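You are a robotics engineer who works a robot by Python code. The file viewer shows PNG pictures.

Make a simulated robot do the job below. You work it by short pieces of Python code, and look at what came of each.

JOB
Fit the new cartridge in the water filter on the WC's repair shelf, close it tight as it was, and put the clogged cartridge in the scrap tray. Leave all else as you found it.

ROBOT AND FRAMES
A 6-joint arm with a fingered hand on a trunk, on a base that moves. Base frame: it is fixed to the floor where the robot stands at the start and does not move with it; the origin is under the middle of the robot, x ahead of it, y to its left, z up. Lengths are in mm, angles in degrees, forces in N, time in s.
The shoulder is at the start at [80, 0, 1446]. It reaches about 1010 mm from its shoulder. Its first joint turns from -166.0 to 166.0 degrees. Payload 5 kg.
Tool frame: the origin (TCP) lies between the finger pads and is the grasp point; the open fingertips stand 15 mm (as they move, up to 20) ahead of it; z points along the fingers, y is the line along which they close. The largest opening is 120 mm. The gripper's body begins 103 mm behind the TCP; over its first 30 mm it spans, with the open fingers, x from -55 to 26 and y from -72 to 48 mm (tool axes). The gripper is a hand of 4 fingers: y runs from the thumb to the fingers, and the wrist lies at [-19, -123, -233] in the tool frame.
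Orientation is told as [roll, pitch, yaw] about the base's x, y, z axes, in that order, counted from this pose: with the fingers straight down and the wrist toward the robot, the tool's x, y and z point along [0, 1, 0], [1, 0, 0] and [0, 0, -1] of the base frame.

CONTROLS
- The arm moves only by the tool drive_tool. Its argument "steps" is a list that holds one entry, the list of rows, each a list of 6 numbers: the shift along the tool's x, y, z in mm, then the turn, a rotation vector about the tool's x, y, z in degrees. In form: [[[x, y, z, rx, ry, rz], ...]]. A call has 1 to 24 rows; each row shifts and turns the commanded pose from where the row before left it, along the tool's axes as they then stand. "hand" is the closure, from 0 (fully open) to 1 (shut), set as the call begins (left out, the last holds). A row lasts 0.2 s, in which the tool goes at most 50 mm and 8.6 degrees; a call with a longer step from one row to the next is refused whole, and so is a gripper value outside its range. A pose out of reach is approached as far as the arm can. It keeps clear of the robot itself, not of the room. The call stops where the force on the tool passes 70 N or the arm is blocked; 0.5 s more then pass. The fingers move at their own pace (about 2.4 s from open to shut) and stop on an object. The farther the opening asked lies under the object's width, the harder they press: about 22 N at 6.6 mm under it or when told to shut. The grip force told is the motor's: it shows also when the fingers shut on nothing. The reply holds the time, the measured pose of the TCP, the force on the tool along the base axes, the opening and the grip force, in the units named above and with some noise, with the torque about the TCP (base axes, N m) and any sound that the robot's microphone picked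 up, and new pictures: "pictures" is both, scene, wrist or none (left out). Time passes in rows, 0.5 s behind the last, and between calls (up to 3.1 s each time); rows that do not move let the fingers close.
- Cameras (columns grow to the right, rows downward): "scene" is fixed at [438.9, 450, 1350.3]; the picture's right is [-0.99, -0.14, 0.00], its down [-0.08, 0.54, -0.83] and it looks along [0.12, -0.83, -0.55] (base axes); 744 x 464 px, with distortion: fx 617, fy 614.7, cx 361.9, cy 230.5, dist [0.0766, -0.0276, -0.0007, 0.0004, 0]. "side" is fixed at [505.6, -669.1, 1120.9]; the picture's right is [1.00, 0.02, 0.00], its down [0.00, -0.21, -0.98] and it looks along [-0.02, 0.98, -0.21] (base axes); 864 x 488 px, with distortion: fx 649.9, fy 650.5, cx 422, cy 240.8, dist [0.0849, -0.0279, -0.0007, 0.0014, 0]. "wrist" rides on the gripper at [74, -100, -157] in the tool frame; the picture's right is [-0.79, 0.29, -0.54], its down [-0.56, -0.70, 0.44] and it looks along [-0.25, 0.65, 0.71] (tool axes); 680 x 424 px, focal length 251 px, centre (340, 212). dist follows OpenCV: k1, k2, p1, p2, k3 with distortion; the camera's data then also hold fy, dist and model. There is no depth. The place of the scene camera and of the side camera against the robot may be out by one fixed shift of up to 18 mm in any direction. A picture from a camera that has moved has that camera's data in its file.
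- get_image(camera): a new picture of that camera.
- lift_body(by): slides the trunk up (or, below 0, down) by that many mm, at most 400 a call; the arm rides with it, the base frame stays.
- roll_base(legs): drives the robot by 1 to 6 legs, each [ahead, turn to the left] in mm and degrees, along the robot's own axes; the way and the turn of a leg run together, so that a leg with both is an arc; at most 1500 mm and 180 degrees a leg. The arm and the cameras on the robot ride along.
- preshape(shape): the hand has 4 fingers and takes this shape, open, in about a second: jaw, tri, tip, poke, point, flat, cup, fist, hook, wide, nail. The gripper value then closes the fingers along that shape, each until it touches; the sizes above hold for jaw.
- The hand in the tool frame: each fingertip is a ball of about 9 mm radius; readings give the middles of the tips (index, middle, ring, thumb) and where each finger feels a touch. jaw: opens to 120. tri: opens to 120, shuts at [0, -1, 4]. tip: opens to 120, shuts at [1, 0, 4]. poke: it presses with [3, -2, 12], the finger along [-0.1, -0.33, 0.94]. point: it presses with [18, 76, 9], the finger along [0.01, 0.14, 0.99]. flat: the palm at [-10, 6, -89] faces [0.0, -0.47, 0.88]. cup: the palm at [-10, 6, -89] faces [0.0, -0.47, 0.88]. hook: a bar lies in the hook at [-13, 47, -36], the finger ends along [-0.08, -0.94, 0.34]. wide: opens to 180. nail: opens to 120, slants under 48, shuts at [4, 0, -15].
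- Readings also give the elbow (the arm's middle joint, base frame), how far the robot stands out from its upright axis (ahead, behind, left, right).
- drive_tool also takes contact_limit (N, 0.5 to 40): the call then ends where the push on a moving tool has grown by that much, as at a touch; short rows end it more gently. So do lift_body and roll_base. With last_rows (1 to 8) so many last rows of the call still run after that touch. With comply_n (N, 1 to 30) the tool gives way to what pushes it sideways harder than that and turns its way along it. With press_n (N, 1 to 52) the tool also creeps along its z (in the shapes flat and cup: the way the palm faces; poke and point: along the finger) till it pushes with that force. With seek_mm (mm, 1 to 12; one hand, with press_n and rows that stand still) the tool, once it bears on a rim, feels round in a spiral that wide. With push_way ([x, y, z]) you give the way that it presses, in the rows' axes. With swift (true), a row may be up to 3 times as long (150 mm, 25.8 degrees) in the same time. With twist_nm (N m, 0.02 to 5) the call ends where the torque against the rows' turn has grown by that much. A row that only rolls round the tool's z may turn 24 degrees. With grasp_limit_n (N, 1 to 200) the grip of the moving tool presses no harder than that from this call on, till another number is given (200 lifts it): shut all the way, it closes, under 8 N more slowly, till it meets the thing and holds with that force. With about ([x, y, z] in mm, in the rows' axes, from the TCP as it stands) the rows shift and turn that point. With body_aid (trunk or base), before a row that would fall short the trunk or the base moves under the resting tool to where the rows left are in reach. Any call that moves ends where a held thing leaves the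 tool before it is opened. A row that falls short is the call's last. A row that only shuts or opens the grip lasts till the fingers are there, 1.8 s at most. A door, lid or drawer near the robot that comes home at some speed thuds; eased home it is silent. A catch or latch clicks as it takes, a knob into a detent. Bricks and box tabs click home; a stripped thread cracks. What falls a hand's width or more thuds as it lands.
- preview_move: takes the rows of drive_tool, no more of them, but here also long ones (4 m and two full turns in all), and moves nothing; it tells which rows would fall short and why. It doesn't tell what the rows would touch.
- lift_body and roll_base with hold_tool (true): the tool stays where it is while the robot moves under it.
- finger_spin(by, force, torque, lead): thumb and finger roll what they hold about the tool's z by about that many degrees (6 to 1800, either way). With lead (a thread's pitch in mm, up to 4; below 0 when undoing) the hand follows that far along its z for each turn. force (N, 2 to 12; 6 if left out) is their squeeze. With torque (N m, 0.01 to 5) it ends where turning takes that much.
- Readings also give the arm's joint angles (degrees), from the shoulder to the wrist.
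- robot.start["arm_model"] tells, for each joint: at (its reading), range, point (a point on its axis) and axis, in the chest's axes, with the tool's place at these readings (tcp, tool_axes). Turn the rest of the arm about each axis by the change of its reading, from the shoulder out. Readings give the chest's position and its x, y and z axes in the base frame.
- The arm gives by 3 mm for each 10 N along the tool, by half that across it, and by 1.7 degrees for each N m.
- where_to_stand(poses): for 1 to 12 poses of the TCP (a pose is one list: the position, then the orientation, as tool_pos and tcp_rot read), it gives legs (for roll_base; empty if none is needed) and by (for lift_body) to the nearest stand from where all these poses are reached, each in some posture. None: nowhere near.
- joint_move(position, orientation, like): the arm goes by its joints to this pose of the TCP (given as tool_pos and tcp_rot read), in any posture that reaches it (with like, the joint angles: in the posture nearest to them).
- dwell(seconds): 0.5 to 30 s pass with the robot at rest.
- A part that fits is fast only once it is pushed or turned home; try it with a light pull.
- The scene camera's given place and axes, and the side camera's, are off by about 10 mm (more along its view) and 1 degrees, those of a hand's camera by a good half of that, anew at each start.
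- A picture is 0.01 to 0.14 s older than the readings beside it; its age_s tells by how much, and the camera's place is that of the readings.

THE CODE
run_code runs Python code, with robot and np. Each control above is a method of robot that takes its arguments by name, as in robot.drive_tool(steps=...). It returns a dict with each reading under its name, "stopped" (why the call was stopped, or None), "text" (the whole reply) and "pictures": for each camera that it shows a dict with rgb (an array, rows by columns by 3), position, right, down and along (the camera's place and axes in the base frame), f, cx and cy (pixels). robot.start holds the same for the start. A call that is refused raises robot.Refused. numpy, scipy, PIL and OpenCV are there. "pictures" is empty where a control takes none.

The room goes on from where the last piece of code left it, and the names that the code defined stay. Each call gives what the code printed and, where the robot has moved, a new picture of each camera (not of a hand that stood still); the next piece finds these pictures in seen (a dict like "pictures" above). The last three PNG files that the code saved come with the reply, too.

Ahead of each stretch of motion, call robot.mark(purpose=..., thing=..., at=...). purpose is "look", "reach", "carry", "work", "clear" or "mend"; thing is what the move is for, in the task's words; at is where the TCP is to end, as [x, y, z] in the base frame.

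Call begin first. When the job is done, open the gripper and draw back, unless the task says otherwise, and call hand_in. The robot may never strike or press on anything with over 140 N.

Request:
begin()

```text
The code runs in /workdir/runs/start0.
clock: 0.0
tool_pos: [469.9, -211.9, 997.0]
tcp_rot: [0.0, 0.0, 0.0]
force: [0.4, -0.8, -1.4]
wrist_torque: [0.0, 0.0, -0.04]
finger_gap: 119.6
gripper_force: 0.1
shape: jaw
fingertips: [[7.6, 67.9, 3.9], [-14.3, 69.3, 5.8], [-35.6, 69.2, -0.3], [-0.1, -67.9, 2.1]]
joint angles: [41.0, 4.2, 0.0, 125.7, 23.6, -99.4, -30.7]
elbow: [130.2, -45.3, 1044.5]
trunk travel left (down, up): [-725.0, 115.0]
robot x, y, heading: [-1.1, 0.3, -0.0]
stands out: [562.0, 296.0, 338.0, 338.0]
chest position: [-1.0, 0.5, 1446.8]
chest axes: [[1.0, 0.0, -0.0001], [0.0, 1.0, 0.0001], [0.0001, -0.0001, 1.0]]
at 0 s; pictures: scene, wrist, side
```

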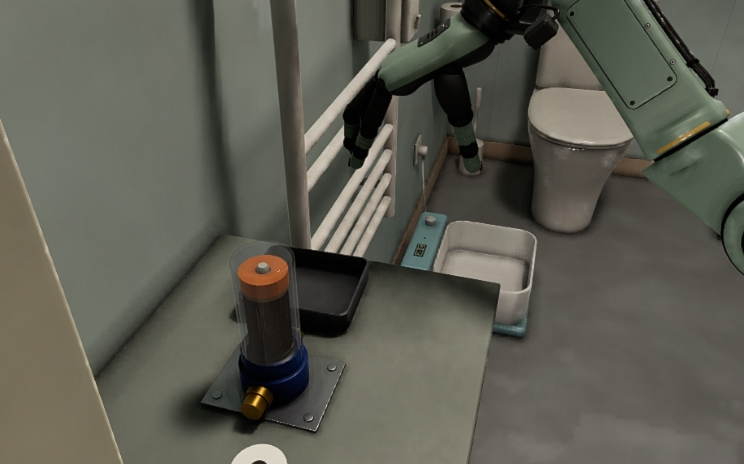

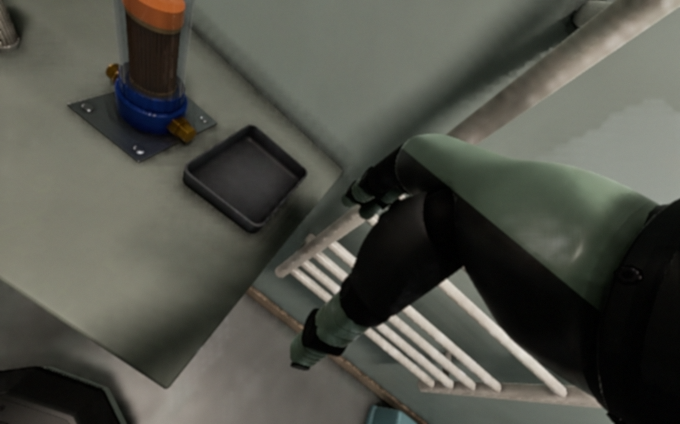

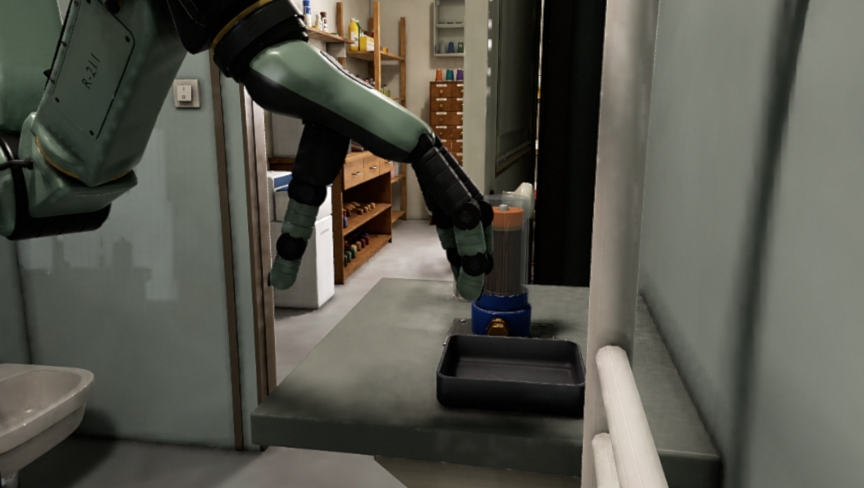

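```python
import numpy as np, cv2, json
from PIL import Image
print(robot.start.keys())
for k,v in robot.start.items():
    if k not in('pictures',): print(k, v)
P=robot.start['pictures']
for k,v in P.items():
    print(k,{a:(b if a!='rgb' else b.shape) for a,b in v.items()})
def crop(img,box,s,name):
    im=Image.fromarray(img).crop(box)
    im=im.resize((int(im.width*s),int(im.height*s)),Image.LANCZOS); im.save(name)
crop(P['scene']['rgb'],(180,220,400,464),4,'a.png')
crop(P['side']['rgb'],(410,170,620,430),4,'b.png')
crop(P['wrist']['rgb'],(0,0,340,250),3,'c.png')
```

```text
dict_keys(['stopped', 'text', 'clock', 'tool_pos', 'tcp_rot', 'force', 'wrist_torque', 'finger_gap', 'gripper_force', 'shape', 'fingertips', 'joint angles', 'elbow', 'trunk travel left (down, up)', 'robot x, y, heading', 'stands out', 'chest position', 'chest axes', 'pictures', 'arm_model'])
stopped None
text clock: 0.0
tool_pos: [469.9, -211.9, 997.0]
tcp_rot: [0.0, 0.0, 0.0]
force: [0.4, -0.8, -1.4]
wrist_torque: [0.0, 0.0, -0.04]
finger_gap: 119.6
gripper_force: 0.1
shape: jaw
fingertips: [[7.6, 67.9, 3.9], [-14.3, 69.3, 5.8], [-35.6, 69.2, -0.3], [-0.1, -67.9, 2.1]]
joint angles: [41.0, 4.2, 0.0, 125.7, 23.6, -99.4, -30.7]
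elbow: [130.2, -45.3, 1044.5]
trunk travel left (down, up): [-725.0, 115.0]
robot x, y, heading: [-1.1, 0.3, -0.0]
stands out: [562.0, 296.0, 338.0, 338.0]
chest position: [-1.0, 0.5, 1446.8]
chest axes: [[1.0, 0.0, -0.0001], [0.0, 1.0, 0.0001], [0.0001, -0.0001, 1.0]]
clock 0.0
tool_pos [469.9, -211.9, 997.0]
tcp_rot [0.0, 0.0, 0.0]
force [0.4, -0.8, -1.4]
wrist_torque [0.0, 0.0, -0.04]
finger_gap 119.6
gripper_force 0.1
shape jaw
fingertips [[7.6, 67.9, 3.9], [-14.3, 69.3, 5.8], [-35.6, 69.2, -0.3], [-0.1, -67.9, 2.1]]
joint angles [41.0, 4.2, 0.0, 125.7, 23.6, -99.4, -30.7]
elbow [130.2, -45.3, 1044.5]
trunk travel left (down, up) [-725.0, 115.0]
robot x, y, heading [-1.1, 0.3, -0.0]
stands out [562.0, 296.0, 338.0, 338.0]
chest position [-1.0, 0.5, 1446.8]
chest axes [[1.0, 0.0, -0.0001], [0.0, 1.0, 0.0001], [0.0001, -0.0001, 1.0]]
arm_model {'at': [41.04, 4.17, 0.0, 125.65, 23.58, -99.38, -30.74], 'range': [[-164.0, 164.0], [-66.0, 124.0], [0.0, 0.0], [2.0, 147.0], [-164.0, 164.0], [-115.0, 115.0], [-172.0, 172.0]], 'point': [[79.9, 0.1, 105.1], [79.9, 0.1, 0.1], [86.6, -5.7, -121.7], [131.4, -44.7, -403.1], [213.1, -115.8, -363.2], [347.0, -232.4, -215.2], [389.1, -232.4, -271.1]], 'axis': [[0.0001, -0.0001, -1.0], [-0.6566, -0.7543, 0.0], [0.0, 0.0, 0.0], [-0.6566, -0.7543, 0.0], [0.5793, -0.5042, 0.6405], [-0.4085, -0.8595, -0.3072], [0.6016, -0.0004, -0.7988]], 'slides': [False, False, False, False, False, False, False], 'tcp': [469.9, -213.0, -448.2], 'tool_axes': [[0.0002, 1.0, -0.0004], [1.0, -0.0002, -0.0003], [-0.0003, -0.0004, -1.0]]}
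scene {'position': array([ 438.9,  450. , 1350.3]), 'right': array([-0.9896, -0.144 ,  0.    ]), 'down': array([-0.0793,  0.5447, -0.8349]), 'along': array([ 0.1202, -0.8262, -0.5505]), 'f': 617.0, 'cx': 361.9, 'cy': 230.5, 'fy': 614.7, 'dist': array([ 0.0766, -0.0276, -0.0007,  0.0004,  0.    ]), 'model': 'radial', 'age_s': 0.073, 'rgb': (464, 744, 3)}
wrist {'position': array([ 369.7, -138.8, 1154.1]), 'right': array([ 0.2897, -0.7893,  0.5414]), 'down': array([-0.7007, -0.5602, -0.4417]), 'along': array([ 0.652 , -0.2513, -0.7153]), 'f': 251.1, 'cx': 340.0, 'cy': 212.0, 'age_s': 0.073, 'rgb': (424, 680, 3)}
side {'position': array([ 505.6, -669.1, 1120.9]), 'right': array([0.9997, 0.0226, 0.    ]), 'down': array([ 0.0048, -0.2115, -0.9774]), 'along': array([-0.0221,  0.9771, -0.2115]), 'f': 649.9, 'cx': 422.0, 'cy': 240.8, 'fy': 650.5, 'dist': array([ 0.0849, -0.0279, -0.0007,  0.0014,  0.    ]), 'model': 'radial', 'age_s': 0.097, 'rgb': (488, 864, 3)}
at 0 s; pictures: a.png, b.png, c.png
```

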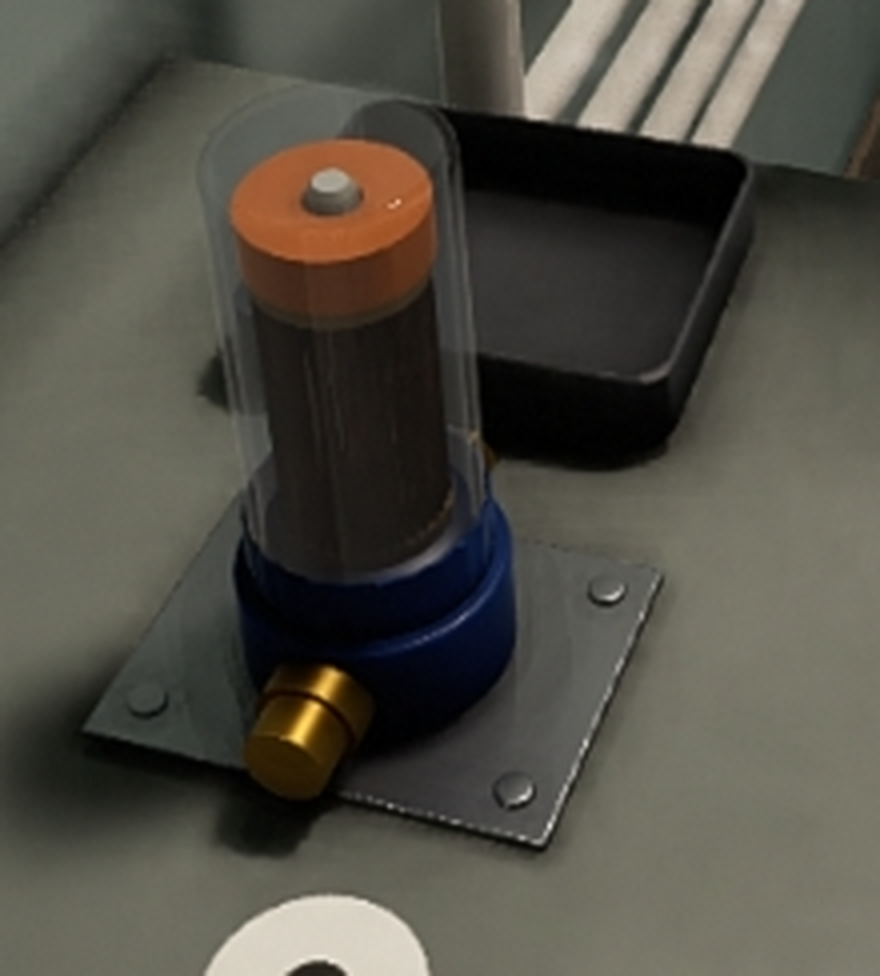

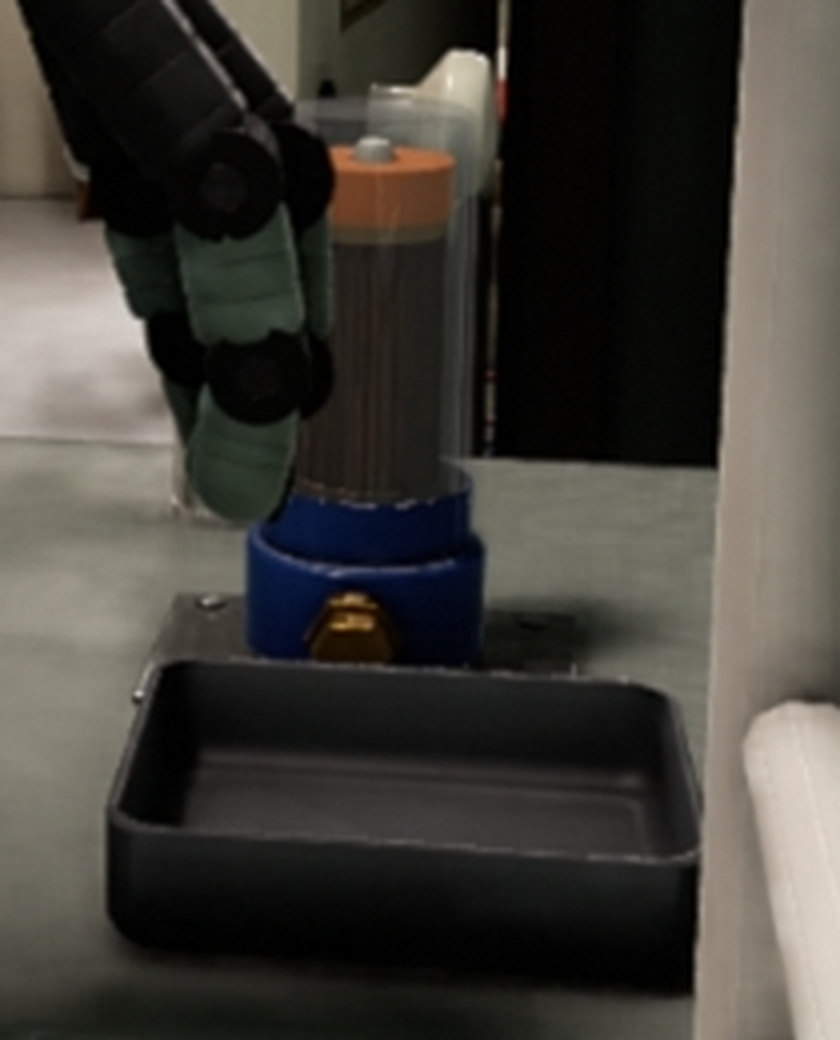

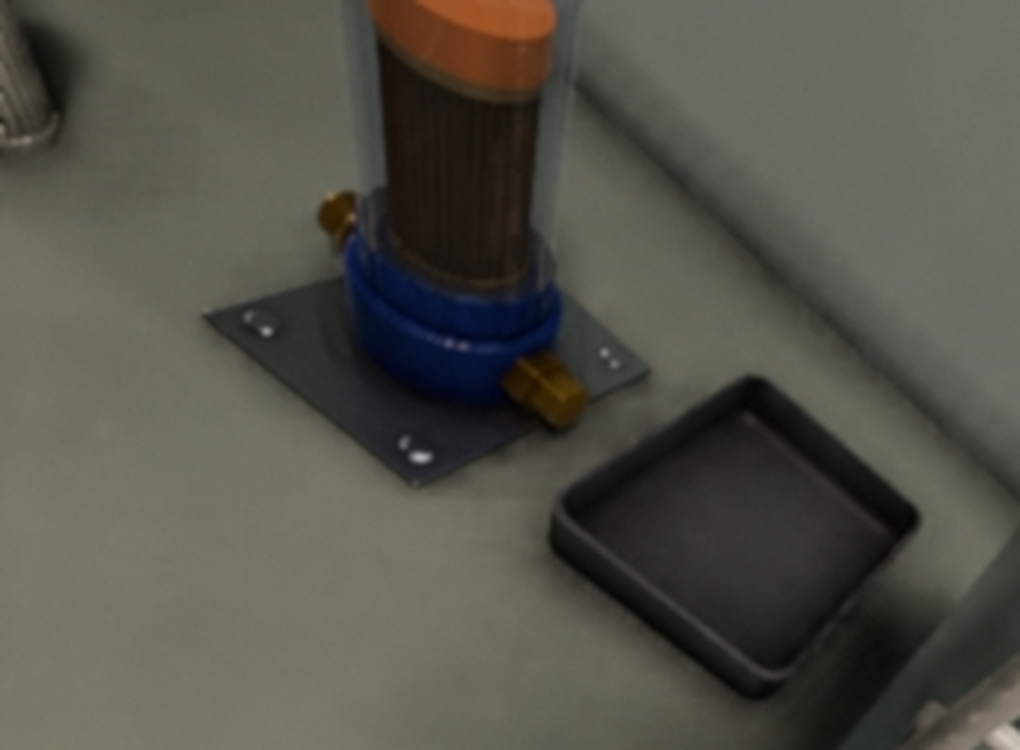

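```python
def avg(cam,n=8):
    ims=[];d=None
    for i in range(n):
        r=robot.get_image(camera=cam); d=r['pictures'][cam]; ims.append(d['rgb'].astype(float))
    d=dict(d); d['rgb']=np.clip(np.mean(ims,0),0,255).astype(np.uint8); return d
def Kd(c):
    K=np.array([[c['f'],0,c['cx']],[0,c.get('fy',c['f']),c['cy']],[0,0,1.]])
    return K,np.array(c.get('dist',np.zeros(5)),float)
def Rc(c): return np.array([c['right'],c['down'],c['along']],float)
def ray(c,u,v):
    K,d=Kd(c); p=cv2.undistortPoints(np.array([[[u,v]]],float),K,d)[0,0]
    r=Rc(c).T@np.array([p[0],p[1],1]); return np.array(c['position'],float),r/np.linalg.norm(r)
def proj(c,X):
    X=np.atleast_2d(np.array(X,float)); K,d=Kd(c)
    Y=(X-c['position'])@Rc(c).T
    return cv2.projectPoints(Y,np.zeros(3),np.zeros(3),K,d)[0][:,0]
def onz(c,u,v,z):
    o,r=ray(c,u,v); return o+r*(z-o[2])/r[2]
def tri(*obs):
    A=np.zeros((3,3));b=np.zeros(3);rs=[]
    for c,u,v in obs:
        o,r=ray(c,u,v); M=np.eye(3)-np.outer(r,r); A+=M;b+=M@o; rs.append((o,M))
    X=np.linalg.solve(A,b); return X.round(1),[round(np.linalg.norm(M@(X-o)),1) for o,M in rs]
def gcrop(img,box,s,name,g=0.7,step=10):
    from PIL import ImageDraw
    a=(255*(img/255.)**g).astype(np.uint8)
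    im=Image.fromarray(a).crop(box); im=im.resize((int(im.width*s),int(im.height*s)),Image.BICUBIC)
    d=ImageDraw.Draw(im)
    for x in range((box[0]//step+1)*step,box[2],step):
        X=(x-box[0]+.5)*s; d.line([(X,0),(X,6)],fill='yellow'); 
        if x%(2*step)==0: d.text((X-8,7),str(x),fill='yellow')
    for y in range((box[1]//step+1)*step,box[3],step):
        Y=(y-box[1]+.5)*s; d.line([(0,Y),(6,Y)],fill='yellow')
        if y%(2*step)==0: d.text((8,Y-5),str(y),fill='yellow')
    im.save(name)
S0=avg('scene');D0=avg('side');W0=avg('wrist')
print(robot.get_image(camera='scene')['text'])
gcrop(S0['rgb'],(190,230,380,464),5,'a.png')
gcrop(D0['rgb'],(425,180,605,420),5,'b.png')
gcrop(W0['rgb'],(0,0,320,240),4,'c.png')
```

```text
taken
at 0 s; pictures: a.png, b.png, c.png
```

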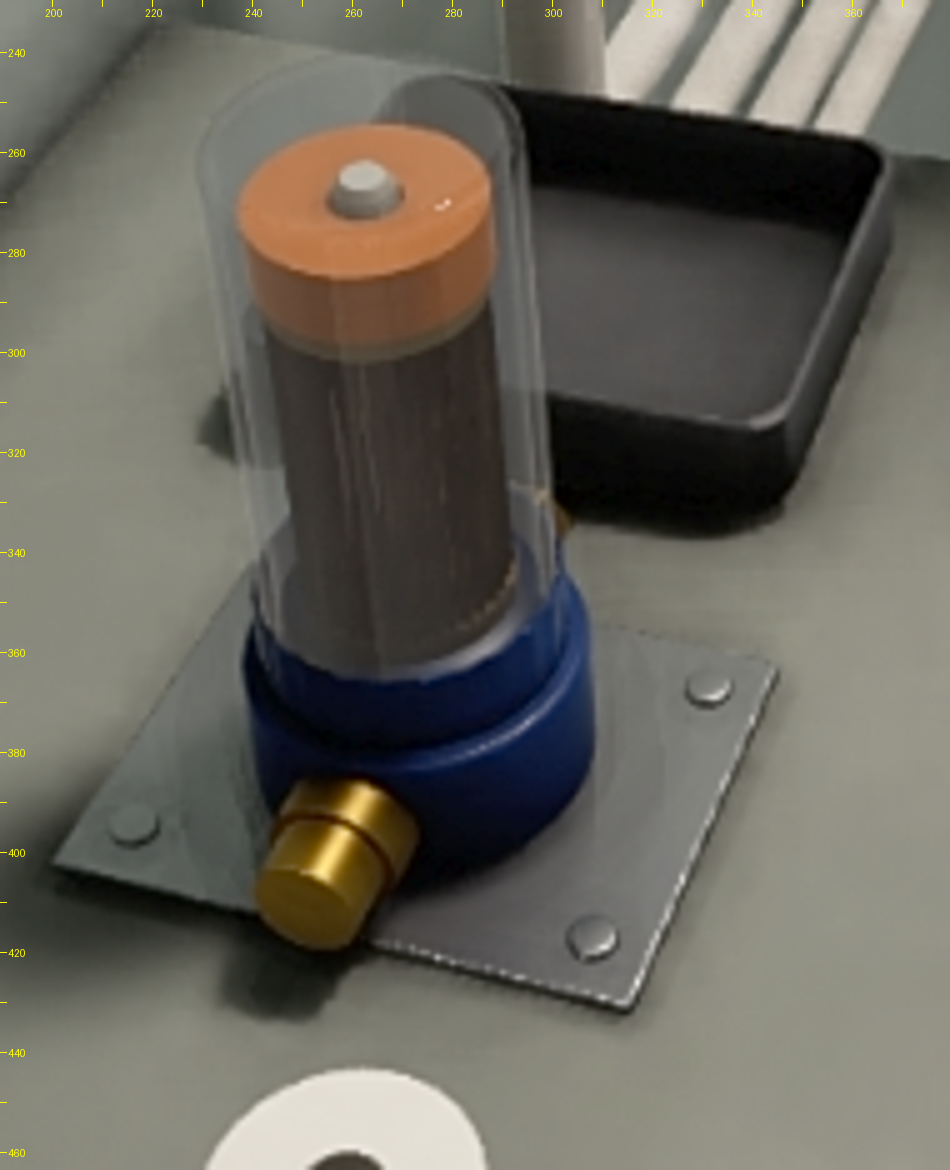

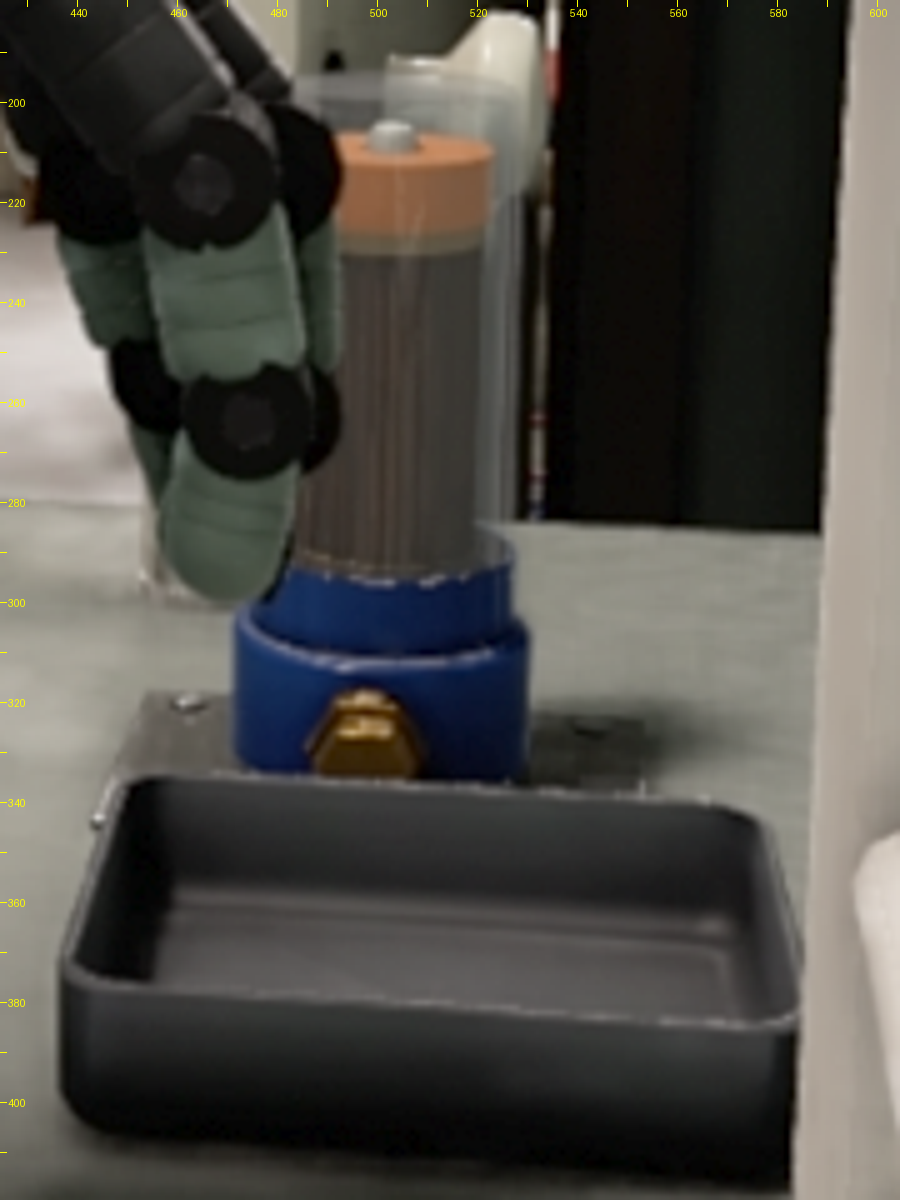

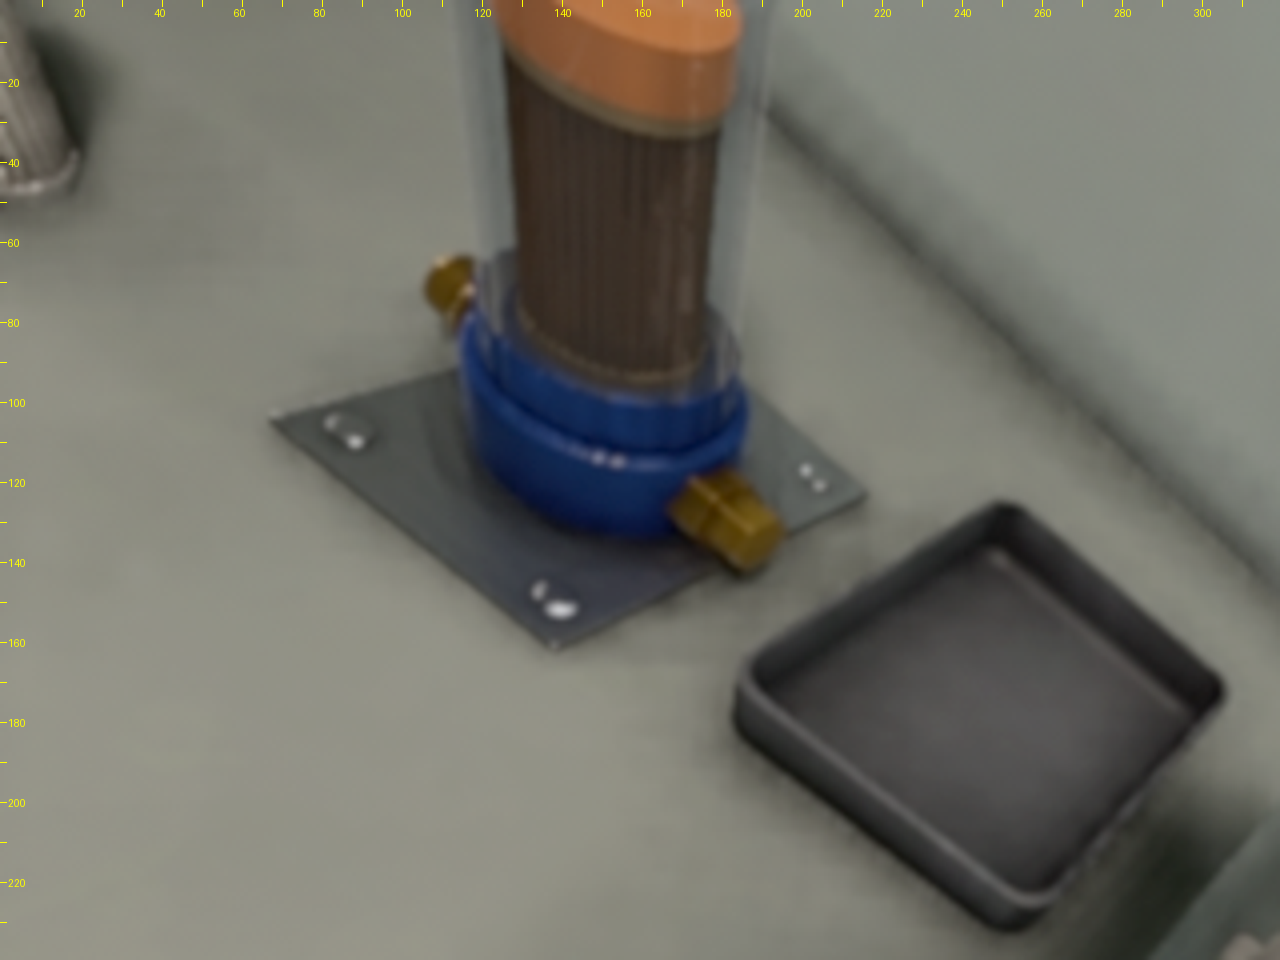

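```python
print('corner nx+y',tri((S0,316,431),(W0,67,104),(D0,453.5,318)), tri((S0,316,431),(D0,453.5,318)),tri((S0,316,431),(W0,67,104)))
print('corner nx-y',tri((S0,345,362.5),(W0,137.5,161)))
print('corner fx+y',tri((S0,200,402),(D0,553,323.5)))
print('screw nx+y',tri((S0,308,416.5),(W0,86,107.5),(D0,462,320)))
print('screw nx-y',tri((S0,331,367),(W0,137.5,149.5),(D0,444,344)))
print('screw fx+y',tri((S0,216,394.5),(D0,543,324.5)))
print('pin',tri((S0,262,265),(D0,503,204.5)))
print('shelf nx-y',tri((S0,500,284),(D0,251,414),(W0,165,387)))
print('shelf fx-y',tri((S0,221,234),(D0,718,455),(W0,343,175)))
gcrop(S0['rgb'],(0,0,744,464),2,'a.png',step=20)
gcrop(D0['rgb'],(0,0,864,488),2,'b.png',step=20)
gcrop(W0['rgb'],(0,0,680,424),2,'c.png',step=20)
```

```text
corner nx+y (array([532.1,  76.3, 868.1]), [np.float64(5.2), np.float64(2.2), np.float64(6.4)]) (array([532. ,  74. , 866.7]), [np.float64(5.6), np.float64(5.6)]) (array([534.8,  77.3, 870.3]), [np.float64(2.2), np.float64(2.2)])
corner nx-y (array([520.6,  -7.9, 875.1]), [np.float64(3.3), np.float64(3.3)])
corner fx+y (array([649.3,  59.4, 868.5]), [np.float64(8.0), np.float64(8.0)])
screw nx+y (array([541.4,  63.8, 870.3]), [np.float64(6.7), np.float64(2.4), np.float64(6.1)])
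screw nx-y (array([527.1,  -1.4, 869.9]), [np.float64(11.1), np.float64(5.8), np.float64(14.8)])
screw fx+y (array([636.3,  49.6, 870.5]), [np.float64(8.0), np.float64(8.0)])
pin (array([ 584.2,   21.7, 1015.2]), [np.float64(8.5), np.float64(8.5)])
shelf nx-y (array([ 357. , -165.4,  869.3]), [np.float64(6.6), np.float64(7.8), np.float64(9.4)])
shelf fx-y (array([ 720. , -220.6,  867.6]), [np.float64(16.2), np.float64(8.3), np.float64(8.2)])
at 0 s; pictures: a.png, b.png, c.png
```

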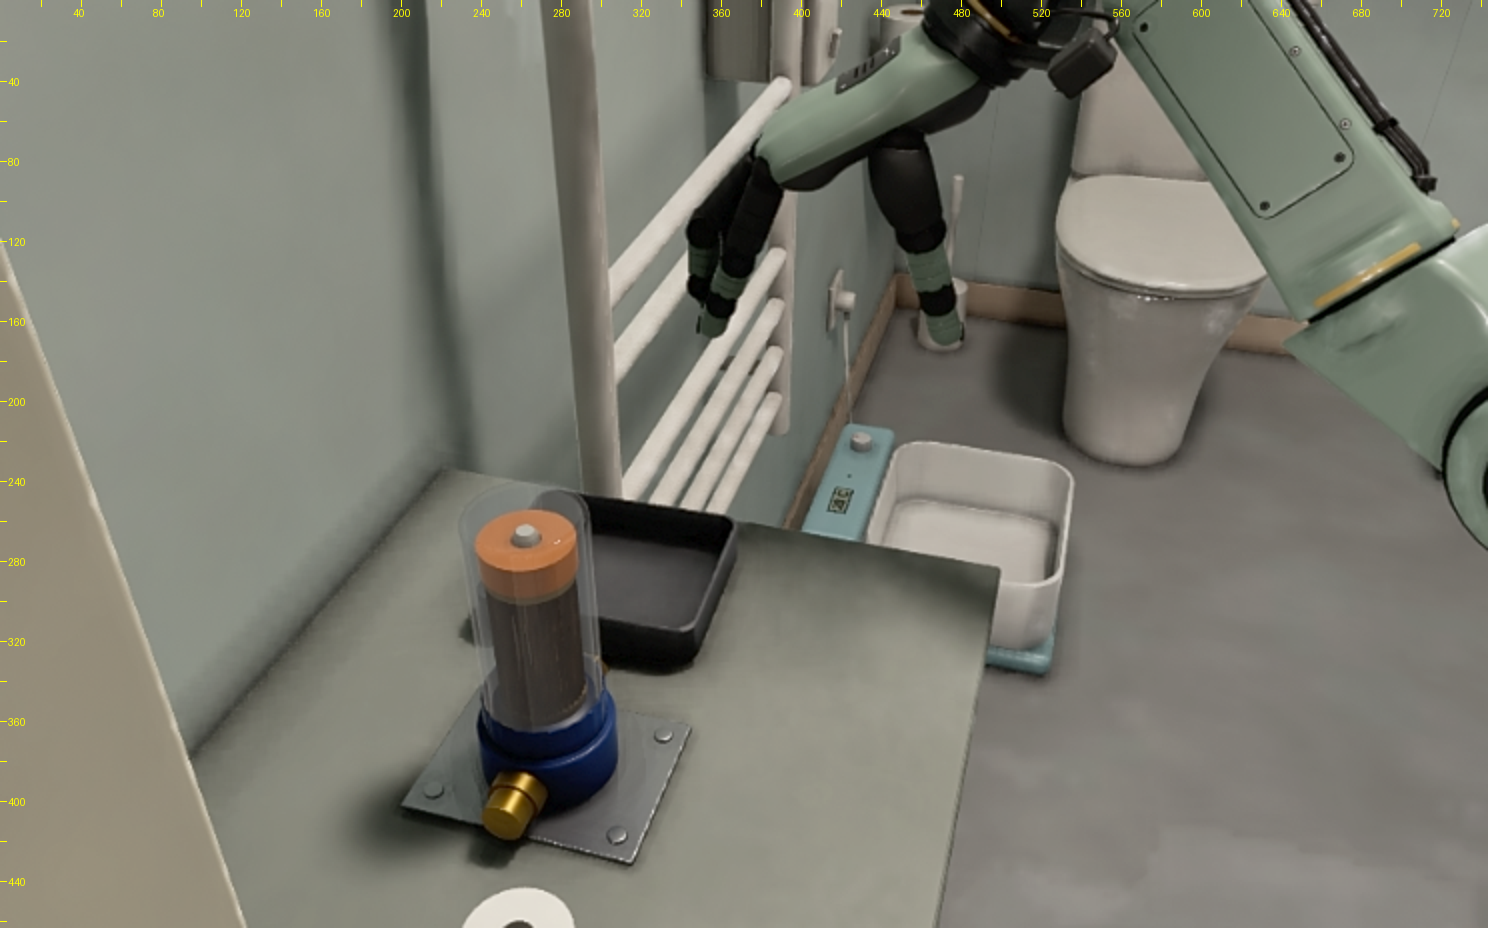

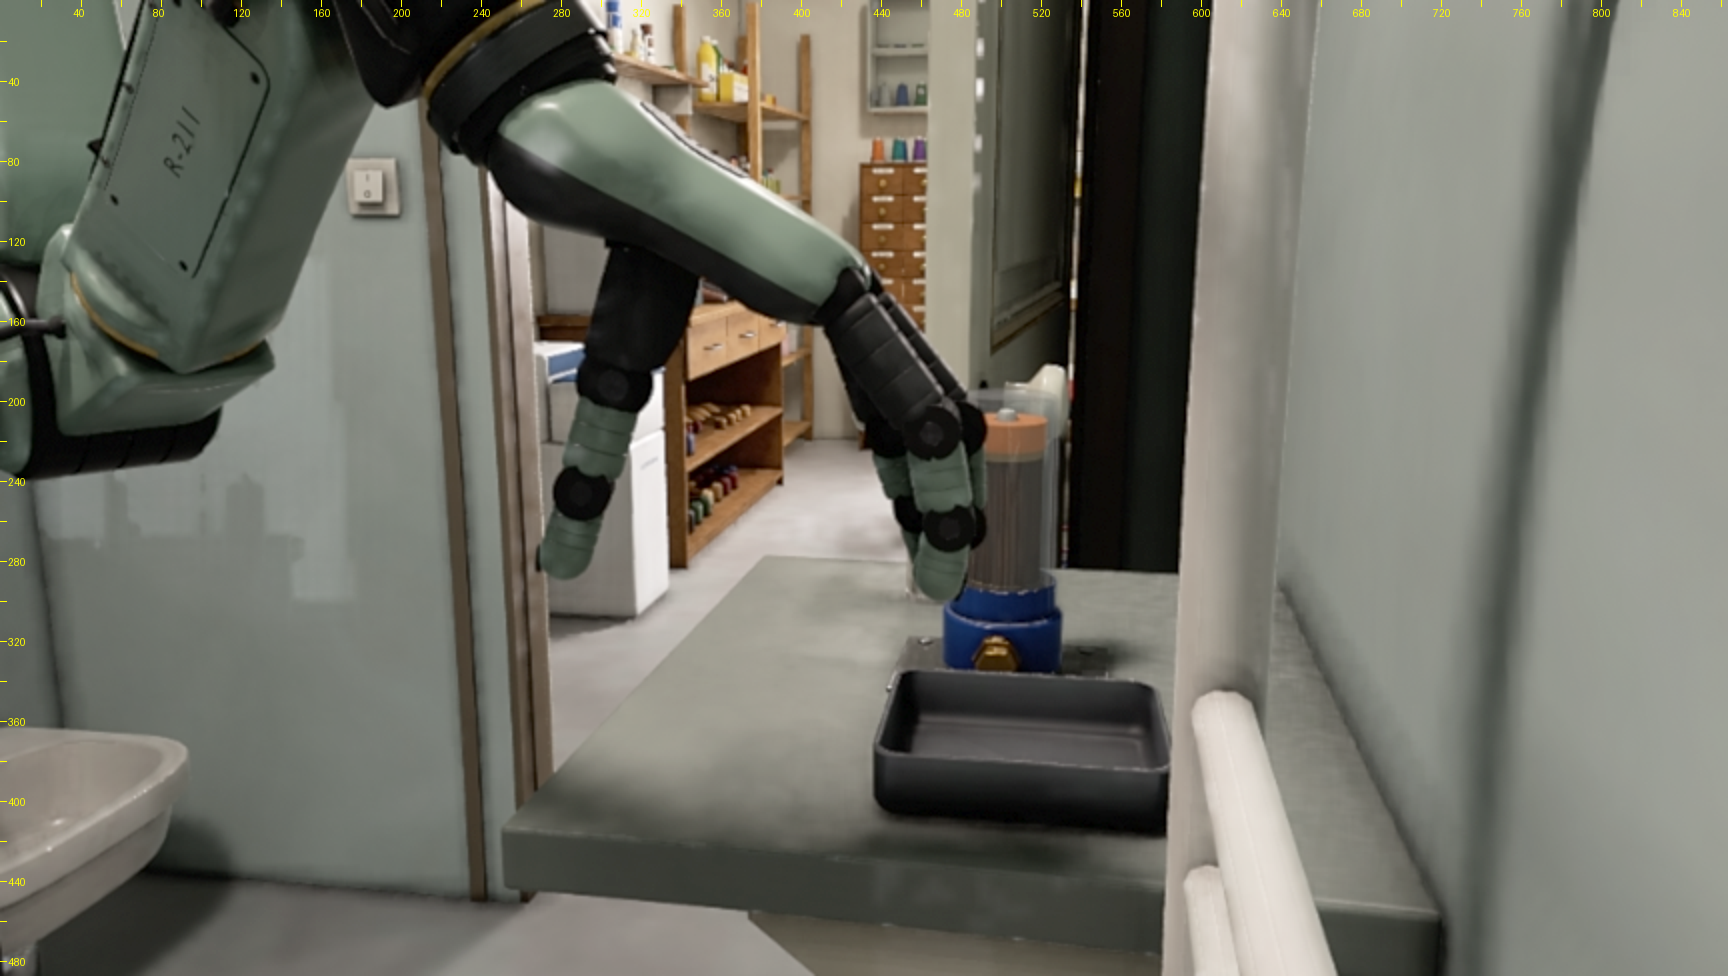

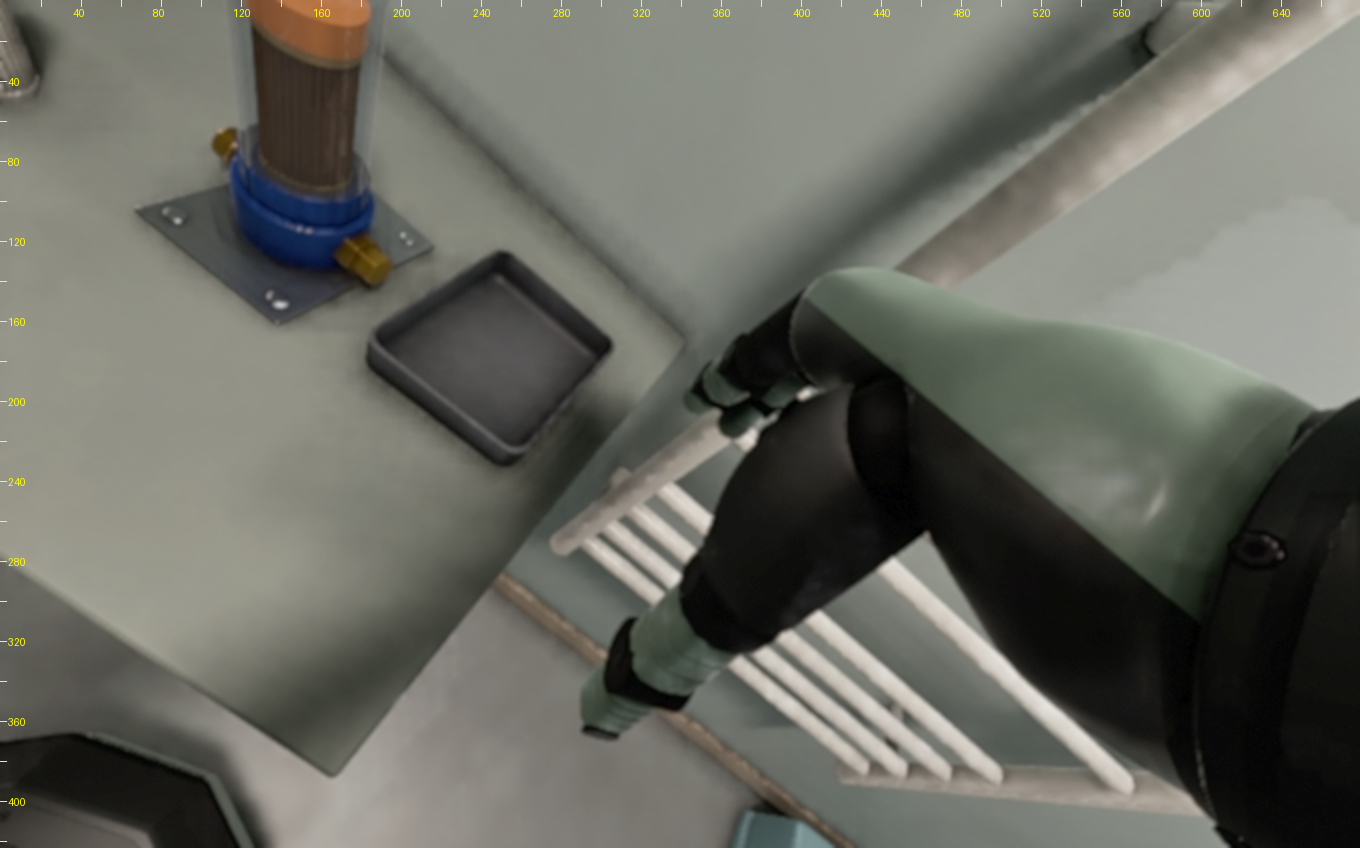

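```python
from scipy.spatial.transform import Rotation as Rot
R0=np.array([[0,1,0],[1,0,0],[0,0,-1.]]).T
def Rtool(rpy): return Rot.from_euler('xyz',rpy,degrees=True).as_matrix()@R0
def tips(r): return np.array(r['tool_pos'])+np.array(r['fingertips'])@Rtool(r['tcp_rot']).T
T0=tips(robot.start)
def mark(c,pts,box,s,name,rad=None,g=0.7,lines=None):
    from PIL import ImageDraw
    gcrop(c['rgb'],box,s,name,g=g)
    im=Image.open(name); d=ImageDraw.Draw(im)
    for X in pts:
        p=proj(c,X)[0]; x=(p[0]-box[0]+.5)*s;y=(p[1]-box[1]+.5)*s
        d.line([(x-4,y),(x+4,y)],fill='red');d.line([(x,y-4),(x,y+4)],fill='red')
        if rad:
            rr=rad*c['f']/((X-c['position'])@c['along'])*s; d.ellipse([x-rr,y-rr,x+rr,y+rr],outline='red')
    for L in (lines or []):
        p=proj(c,L); d.line([((a-box[0]+.5)*s,(b-box[1]+.5)*s) for a,b in p],fill='cyan')
    im.save(name)
for c in (S0,D0,W0): print(proj(c,T0).round(1))
mark(S0,T0,(330,110,500,190),7,'a.png',9)
mark(D0,T0,(255,220,505,310),6,'b.png',9)
mark(W0,T0,(270,160,420,380),5,'c.png',9)
```

```text
[[358.9 176.3]
 [360.4 169.3]
 [362.9 157.2]
 [472.5 179.6]]
[[479.8 277.1]
 [483.8 287.9]
 [486.  288.2]
 [294.3 276.4]]
[[353.8 201.6]
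 [370.1 214.2]
 [390.2 223.5]
 [308.8 357.2]]
at 0 s; pictures: a.png, b.png, c.png
```

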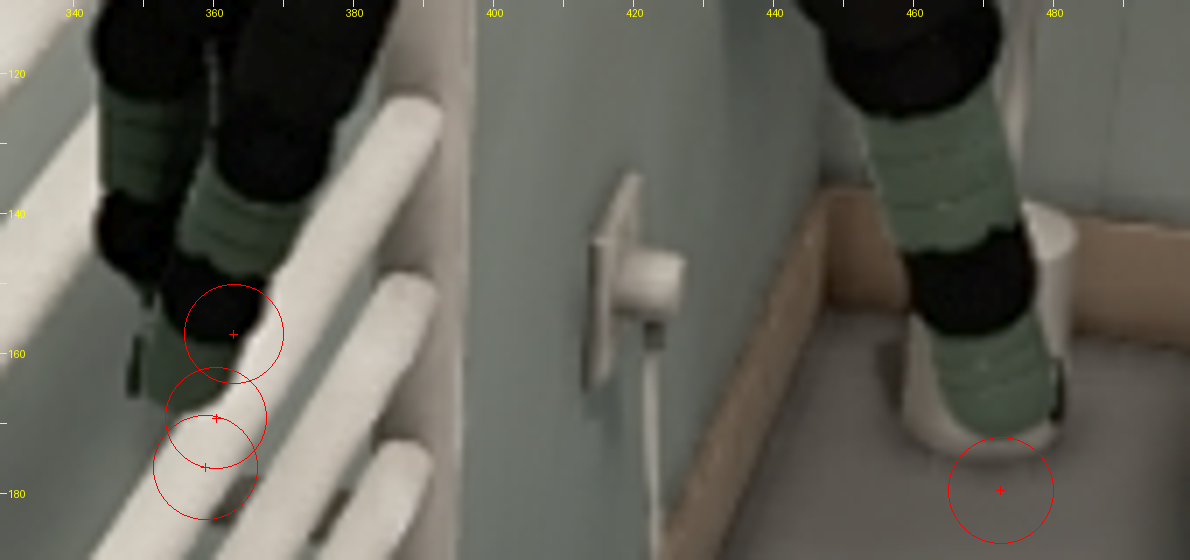

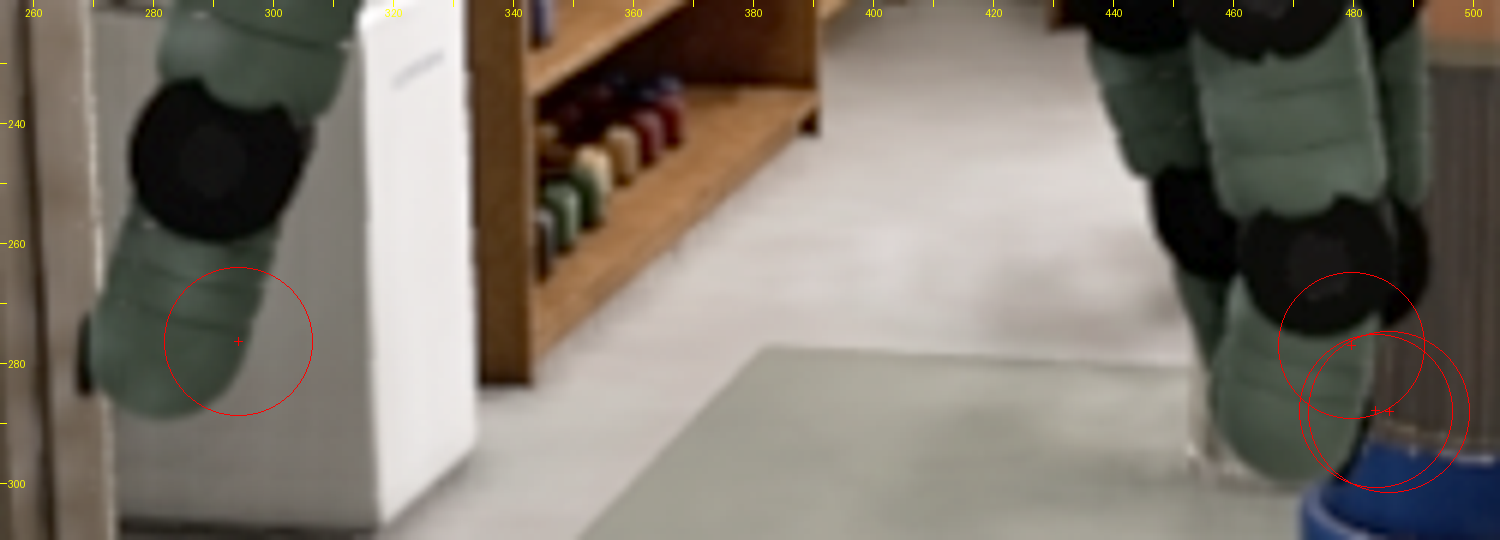

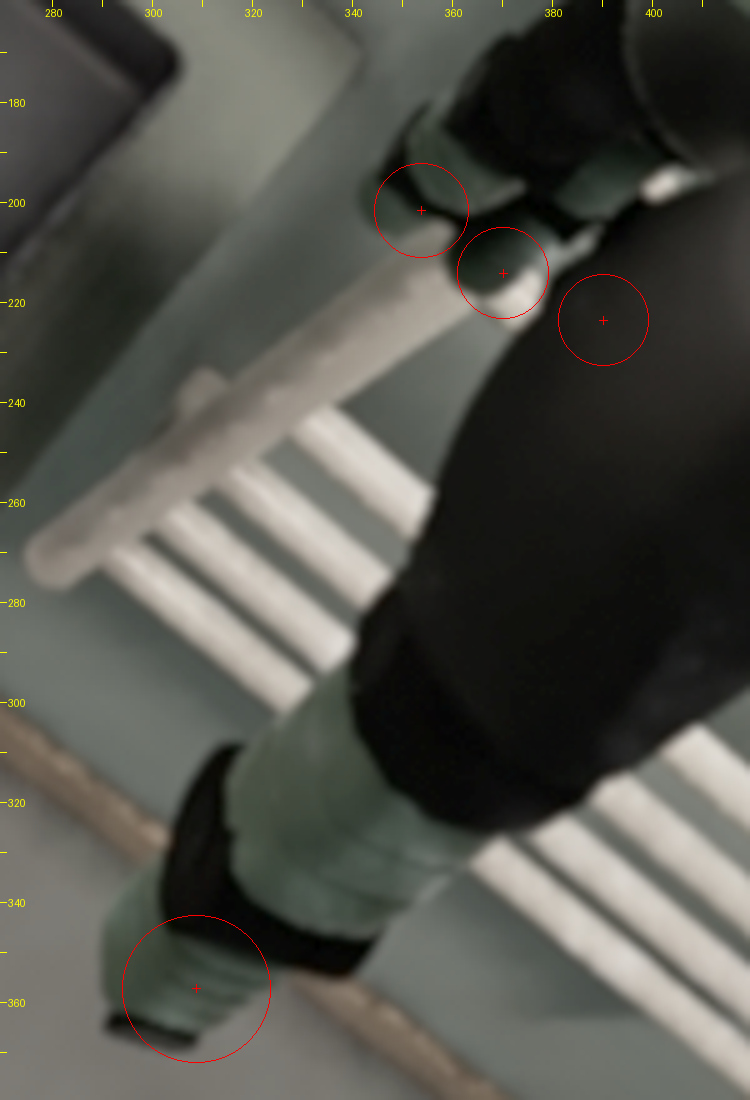

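```python
from scipy.optimize import least_squares
def corr(c,p):
    c=dict(c); R=Rc(c)
    # orthonormalise
    U,_,V=np.linalg.svd(R); R=U@V
    c['position']=np.array(c['position'])+R.T@p[:3]
    R2=Rot.from_rotvec(np.radians(p[3:6])).as_matrix()@R
    c['right'],c['down'],c['along']=R2
    return c
cams={'S':S0,'D':D0,'W':W0}
known=[('S',T0[3],(472,164.3),1),('S',T0[0],(356.7,161.2),1),('D',T0[3],(282,277),1),('D',T0[2],(469.5,287.5),1),
       ('W',T0[3],(304,351),2),('W',T0[0],(350.5,198),1.5),('W',T0[1],(368,209.5),1.5)]
pts={'c1':([532,76,870],'p',[('S',316,431),('W',67,104),('D',453.5,318)]),
'c2':([520,-8,870],'p',[('S',345,362.5),('W',137.5,161)]),
'c3':([649,59,870],'p',[('S',200,402),('D',553,323.5)]),
'c4':([640,-20,870],'p',[('W',216,122.5)]),
's1':([541,63,870],'s',[('S',308,416.5),('W',86,107),('D',462,320)]),
's2':([527,-1,870],'s',[('S',331,367),('W',137.5,149),('D',444,343.5)]),
's3':([636,49,870],'s',[('S',216,394.5),('D',543,324.5)]),
's4':([630,-10,870],'s',[('W',202,118.5)]),
'pin':([584,21,1015],None,[('S',262,265),('D',503,204.5)]),
'h1':([357,-165,868],'h',[('S',500,284),('D',251,414),('W',166,387.5)]),
'h2':([720,-220,868],'h',[('S',221,234),('D',719,455),('W',343,172)]),
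}
names=list(pts)
def unpack(x):
    cs={k:corr(cams[k],x[6*i:6*i+6]) for i,k in enumerate('SDW')}
    X={n:x[21+3*i:24+3*i] for i,n in enumerate(names)}
    return cs,X,dict(zip('psh',x[18:21]))
def res(x):
    cs,X,Z=unpack(x); r=[]
    for i,(sp,sa) in enumerate([(12,1),(12,1),(5,.6)]):
        r+=list(x[6*i:6*i+3]/sp)+list(x[6*i+3:6*i+6]/sa)
    for k,P,uv,s in known: r+=list((proj(cs[k],P)[0]-uv)/s)
    for n in names:
        _,pl,ob=pts[n]
        for k,u,v in ob: r+=list((proj(cs[k],X[n])[0]-(u,v))/(1.5 if n=='h2' else .7))
        if pl: r.append((X[n][2]-Z[pl])/.3)
    r+=list((X['c1']+X['c4']-X['c2']-X['c3'])[:2]/.5)+list((X['s1']+X['s4']-X['s2']-X['s3'])[:2]/.5)
    r+=list(((X['c1']+X['c4'])/2-X['pin'])[:2]/1)
    r.append((X['c1']-X['c2'])@(X['c1']-X['c3'])/100/.5)
    return np.array(r)
x0=np.r_[np.zeros(18),870,872,868,np.concatenate([pts[n][0] for n in names])].astype(float)
sol=least_squares(res,x0)
cs,X,Z=unpack(sol.x)
print(sol.cost, sol.x[:18].reshape(3,6).round(2),Z)
for n in names: print(n,X[n].round(1))
print(res(sol.x).round(1))
cov=np.linalg.inv(sol.jac.T@sol.jac); print(np.sqrt(np.diag(cov))[18:].round(1))
PS,PD,PW=sol.x[:18].reshape(3,6)
```

```text
86.78150353587925 [[-0.11  6.2  11.75  0.83 -0.19 -0.04]
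 [12.34 -2.62 -5.49  0.3   0.19 -0.3 ]
 [ 1.96  2.27 -2.59  0.44 -0.16  0.09]] {'p': np.float64(860.0216293450032), 's': np.float64(861.9461525063714), 'h': np.float64(859.7746959244671)}
c1 [535.   81.2 860. ]
c2 [521.4  -5.3 860.1]
c3 [652.4  63.3 860.1]
c4 [638.6 -23.1 859.9]
s1 [544.4  68.5 862. ]
s2 [530.4   3.5 861.8]
s3 [639.5  55.  862. ]
s4 [625.5  -9.7 862. ]
pin [ 587.3   29.1 1008.7]
h1 [ 357.2 -162.5  859.8]
h2 [ 726.1 -219.5  859.8]
[-0.   0.5  1.   0.8 -0.2 -0.   1.  -0.2 -0.5  0.3  0.2 -0.3  0.4  0.5
 -0.5  0.7 -0.3  0.1  0.4  0.   0.1 -0.  -0.6 -0.1 -0.   0.3  0.7 -1.2
  0.3 -0.4 -0.6  0.3 -1.5 -0.8 -1.  -0.5 -1.5  0.9 -0.2 -0.6  1.   0.5
  0.4  0.4 -0.1 -0.6 -1.1  0.9  0.1  1.2 -1.1 -0.3 -0.2  0.3  1.5 -0.9
 -2.1  0.8  0.2  5.2  0.7 -1.6  2.8  8.3 -4.1 -0.6 -0.8  0.6 -0.9  0.5
  0.3  0.6  0.6  0.1 -0.6 -0.4 -1.1  0.4 -2.1 -0.6 -1.   0.1 -0.7  0.
 -0.   0.9 -0.5 -0.   0.7 -0.4 -2.2  0.  -0.5  0.2 -0.1  0.5 -0.5 -0.1
 -0.8]
[2.  1.9 1.2 2.  2.4 2.  1.5 1.9 1.9 2.4 2.4 2.  2.  2.  2.  2.  2.3 1.9
 1.6 1.9 1.8 2.3 2.4 1.9 2.  2.  1.9 1.9 2.3 1.6 0.9 1.4 1.1 2.  2.4 1.2]
at 0 s; pictures: none, as the robot has not moved
```

```python
pts['s2']=([527,-1,870],'s',[('S',331,367),('W',137.5,149)])
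sol=least_squares(res,x0)
cs,X,Z=unpack(sol.x)
print(sol.cost, sol.x[:18].reshape(3,6).round(2),Z)
for n in names: print(n,X[n].round(1))
print(res(sol.x).round(1))
PS,PD,PW=sol.x[:18].reshape(3,6)
S,D,W=cs['S'],cs['D'],cs['W']
for n in names: print(n,proj(D,X[n]).round(1))
def circ(cx,cy,z,r,n=48):
    a=np.linspace(0,2*np.pi,n+1); return np.c_[cx+r*np.cos(a),cy+r*np.sin(a),np.full(n+1,z)]
cx,cy=X['pin'][:2]
for v in (194,198,204.5,209,224,228,290,303,335): 
    o,r=ray(D,503,v); print(v,(o+r*(cy-o[1])/r[1]).round(1))
for u in (471,529.5,528,523): 
    o,r=ray(D,u,250); print(u,(o+r*(cy-o[1])/r[1]).round(1))
```

```text
12.46099077580048 [[-2.13  8.03 14.43  0.68 -0.34 -0.15]
 [14.47  2.37 -4.24 -0.29  0.49 -0.3 ]
 [ 3.59  2.71 -4.22  0.09  0.13 -0.28]] {'p': np.float64(863.6981986725699), 's': np.float64(865.7702062616379), 'h': np.float64(860.7282008328172)}
c1 [534.6  83.  863.7]
c2 [521.4  -3.3 863.8]
c3 [650.8  65.3 863.7]
c4 [637.5 -20.9 863.7]
s1 [544.   70.5 865.8]
s2 [533.5   6.6 865.8]
s3 [637.7  56.6 865.8]
s4 [627.   -7.2 865.7]
pin [ 586.4   31.5 1010.7]
h1 [ 357.2 -161.2  860.7]
h2 [ 724.6 -218.2  860.8]
[-0.2  0.7  1.2  0.7 -0.3 -0.2  1.2  0.2 -0.4 -0.3  0.5 -0.3  0.7  0.5
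 -0.8  0.1  0.2 -0.5  0.7 -0.2  0.1 -0.1 -0.3 -0.   0.4 -0.1  0.6 -1.2
 -0.1  0.4 -0.9  1.  -0.8 -0.7 -1.1  0.6  0.6  0.2 -0.1 -0.3  0.5  0.1
  0.4  0.2  0.1 -0.  -0.2  0.   0.   0.3 -0.5 -0.1  0.2  0.4  1.  -0.1
 -0.  -0.3  0.1  0.7  0.5 -0.  -0.4  0.   0.2  0.5 -0.3 -0.4  0.   0.9
 -0.3 -0.1 -0.1 -0.4 -0.4  0.4 -1.1 -0.3  0.1 -0.1 -0.3  0.5 -0.1  0.9
 -0.1  0.2  0.5 -0.7 -1.4  0.1 -0.1  0.1 -0.4  0.3 -0.3 -0.5 -0.1]
c1 [[453.9 318.1]]
c2 [[443.2 343.7]]
c3 [[552.9 323.5]]
c4 [[553.9 350.7]]
s1 [[462.  319.8]]
s2 [[454.2 338.7]]
s3 [[542.8 324.2]]
s4 [[541.8 344. ]]
pin [[502.8 204.8]]
h1 [[251.1 413.9]]
h2 [[719.3 455.8]]
194 [ 586.4   31.5 1022.5]
198 [ 586.5   31.5 1018.1]
204.5 [ 586.6   31.5 1011. ]
209 [ 586.7   31.5 1006. ]
224 [587.   31.5 989.4]
228 [587.1  31.5 985. ]
290 [588.4  31.5 914.3]
303 [588.7  31.5 899.2]
335 [589.3  31.5 861.3]
471 [552.3  31.5 960.2]
529.5 [616.6  31.5 960.2]
528 [615.   31.5 960.2]
523 [609.5  31.5 960.2]
at 0 s; pictures: none, as the robot has not moved
```

```python
cx,cy=586.3,31.3
L=[circ(cx,cy,863.7,32.5),circ(cx,cy,898,32.5),circ(cx,cy,914,27),circ(cx,cy,1020,29.5),circ(cx,cy,1006,22.5),circ(cx,cy,989,22.5)]
mark(S,[X['pin']],(190,230,380,464),5,'a.png',lines=L)
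mark(D,[X['pin']],(425,180,605,420),5,'b.png',lines=L)
mark(W,[X['pin']],(0,0,320,240),4,'c.png',lines=L)
```

```text
at 0 s; pictures: a.png, b.png, c.png
```

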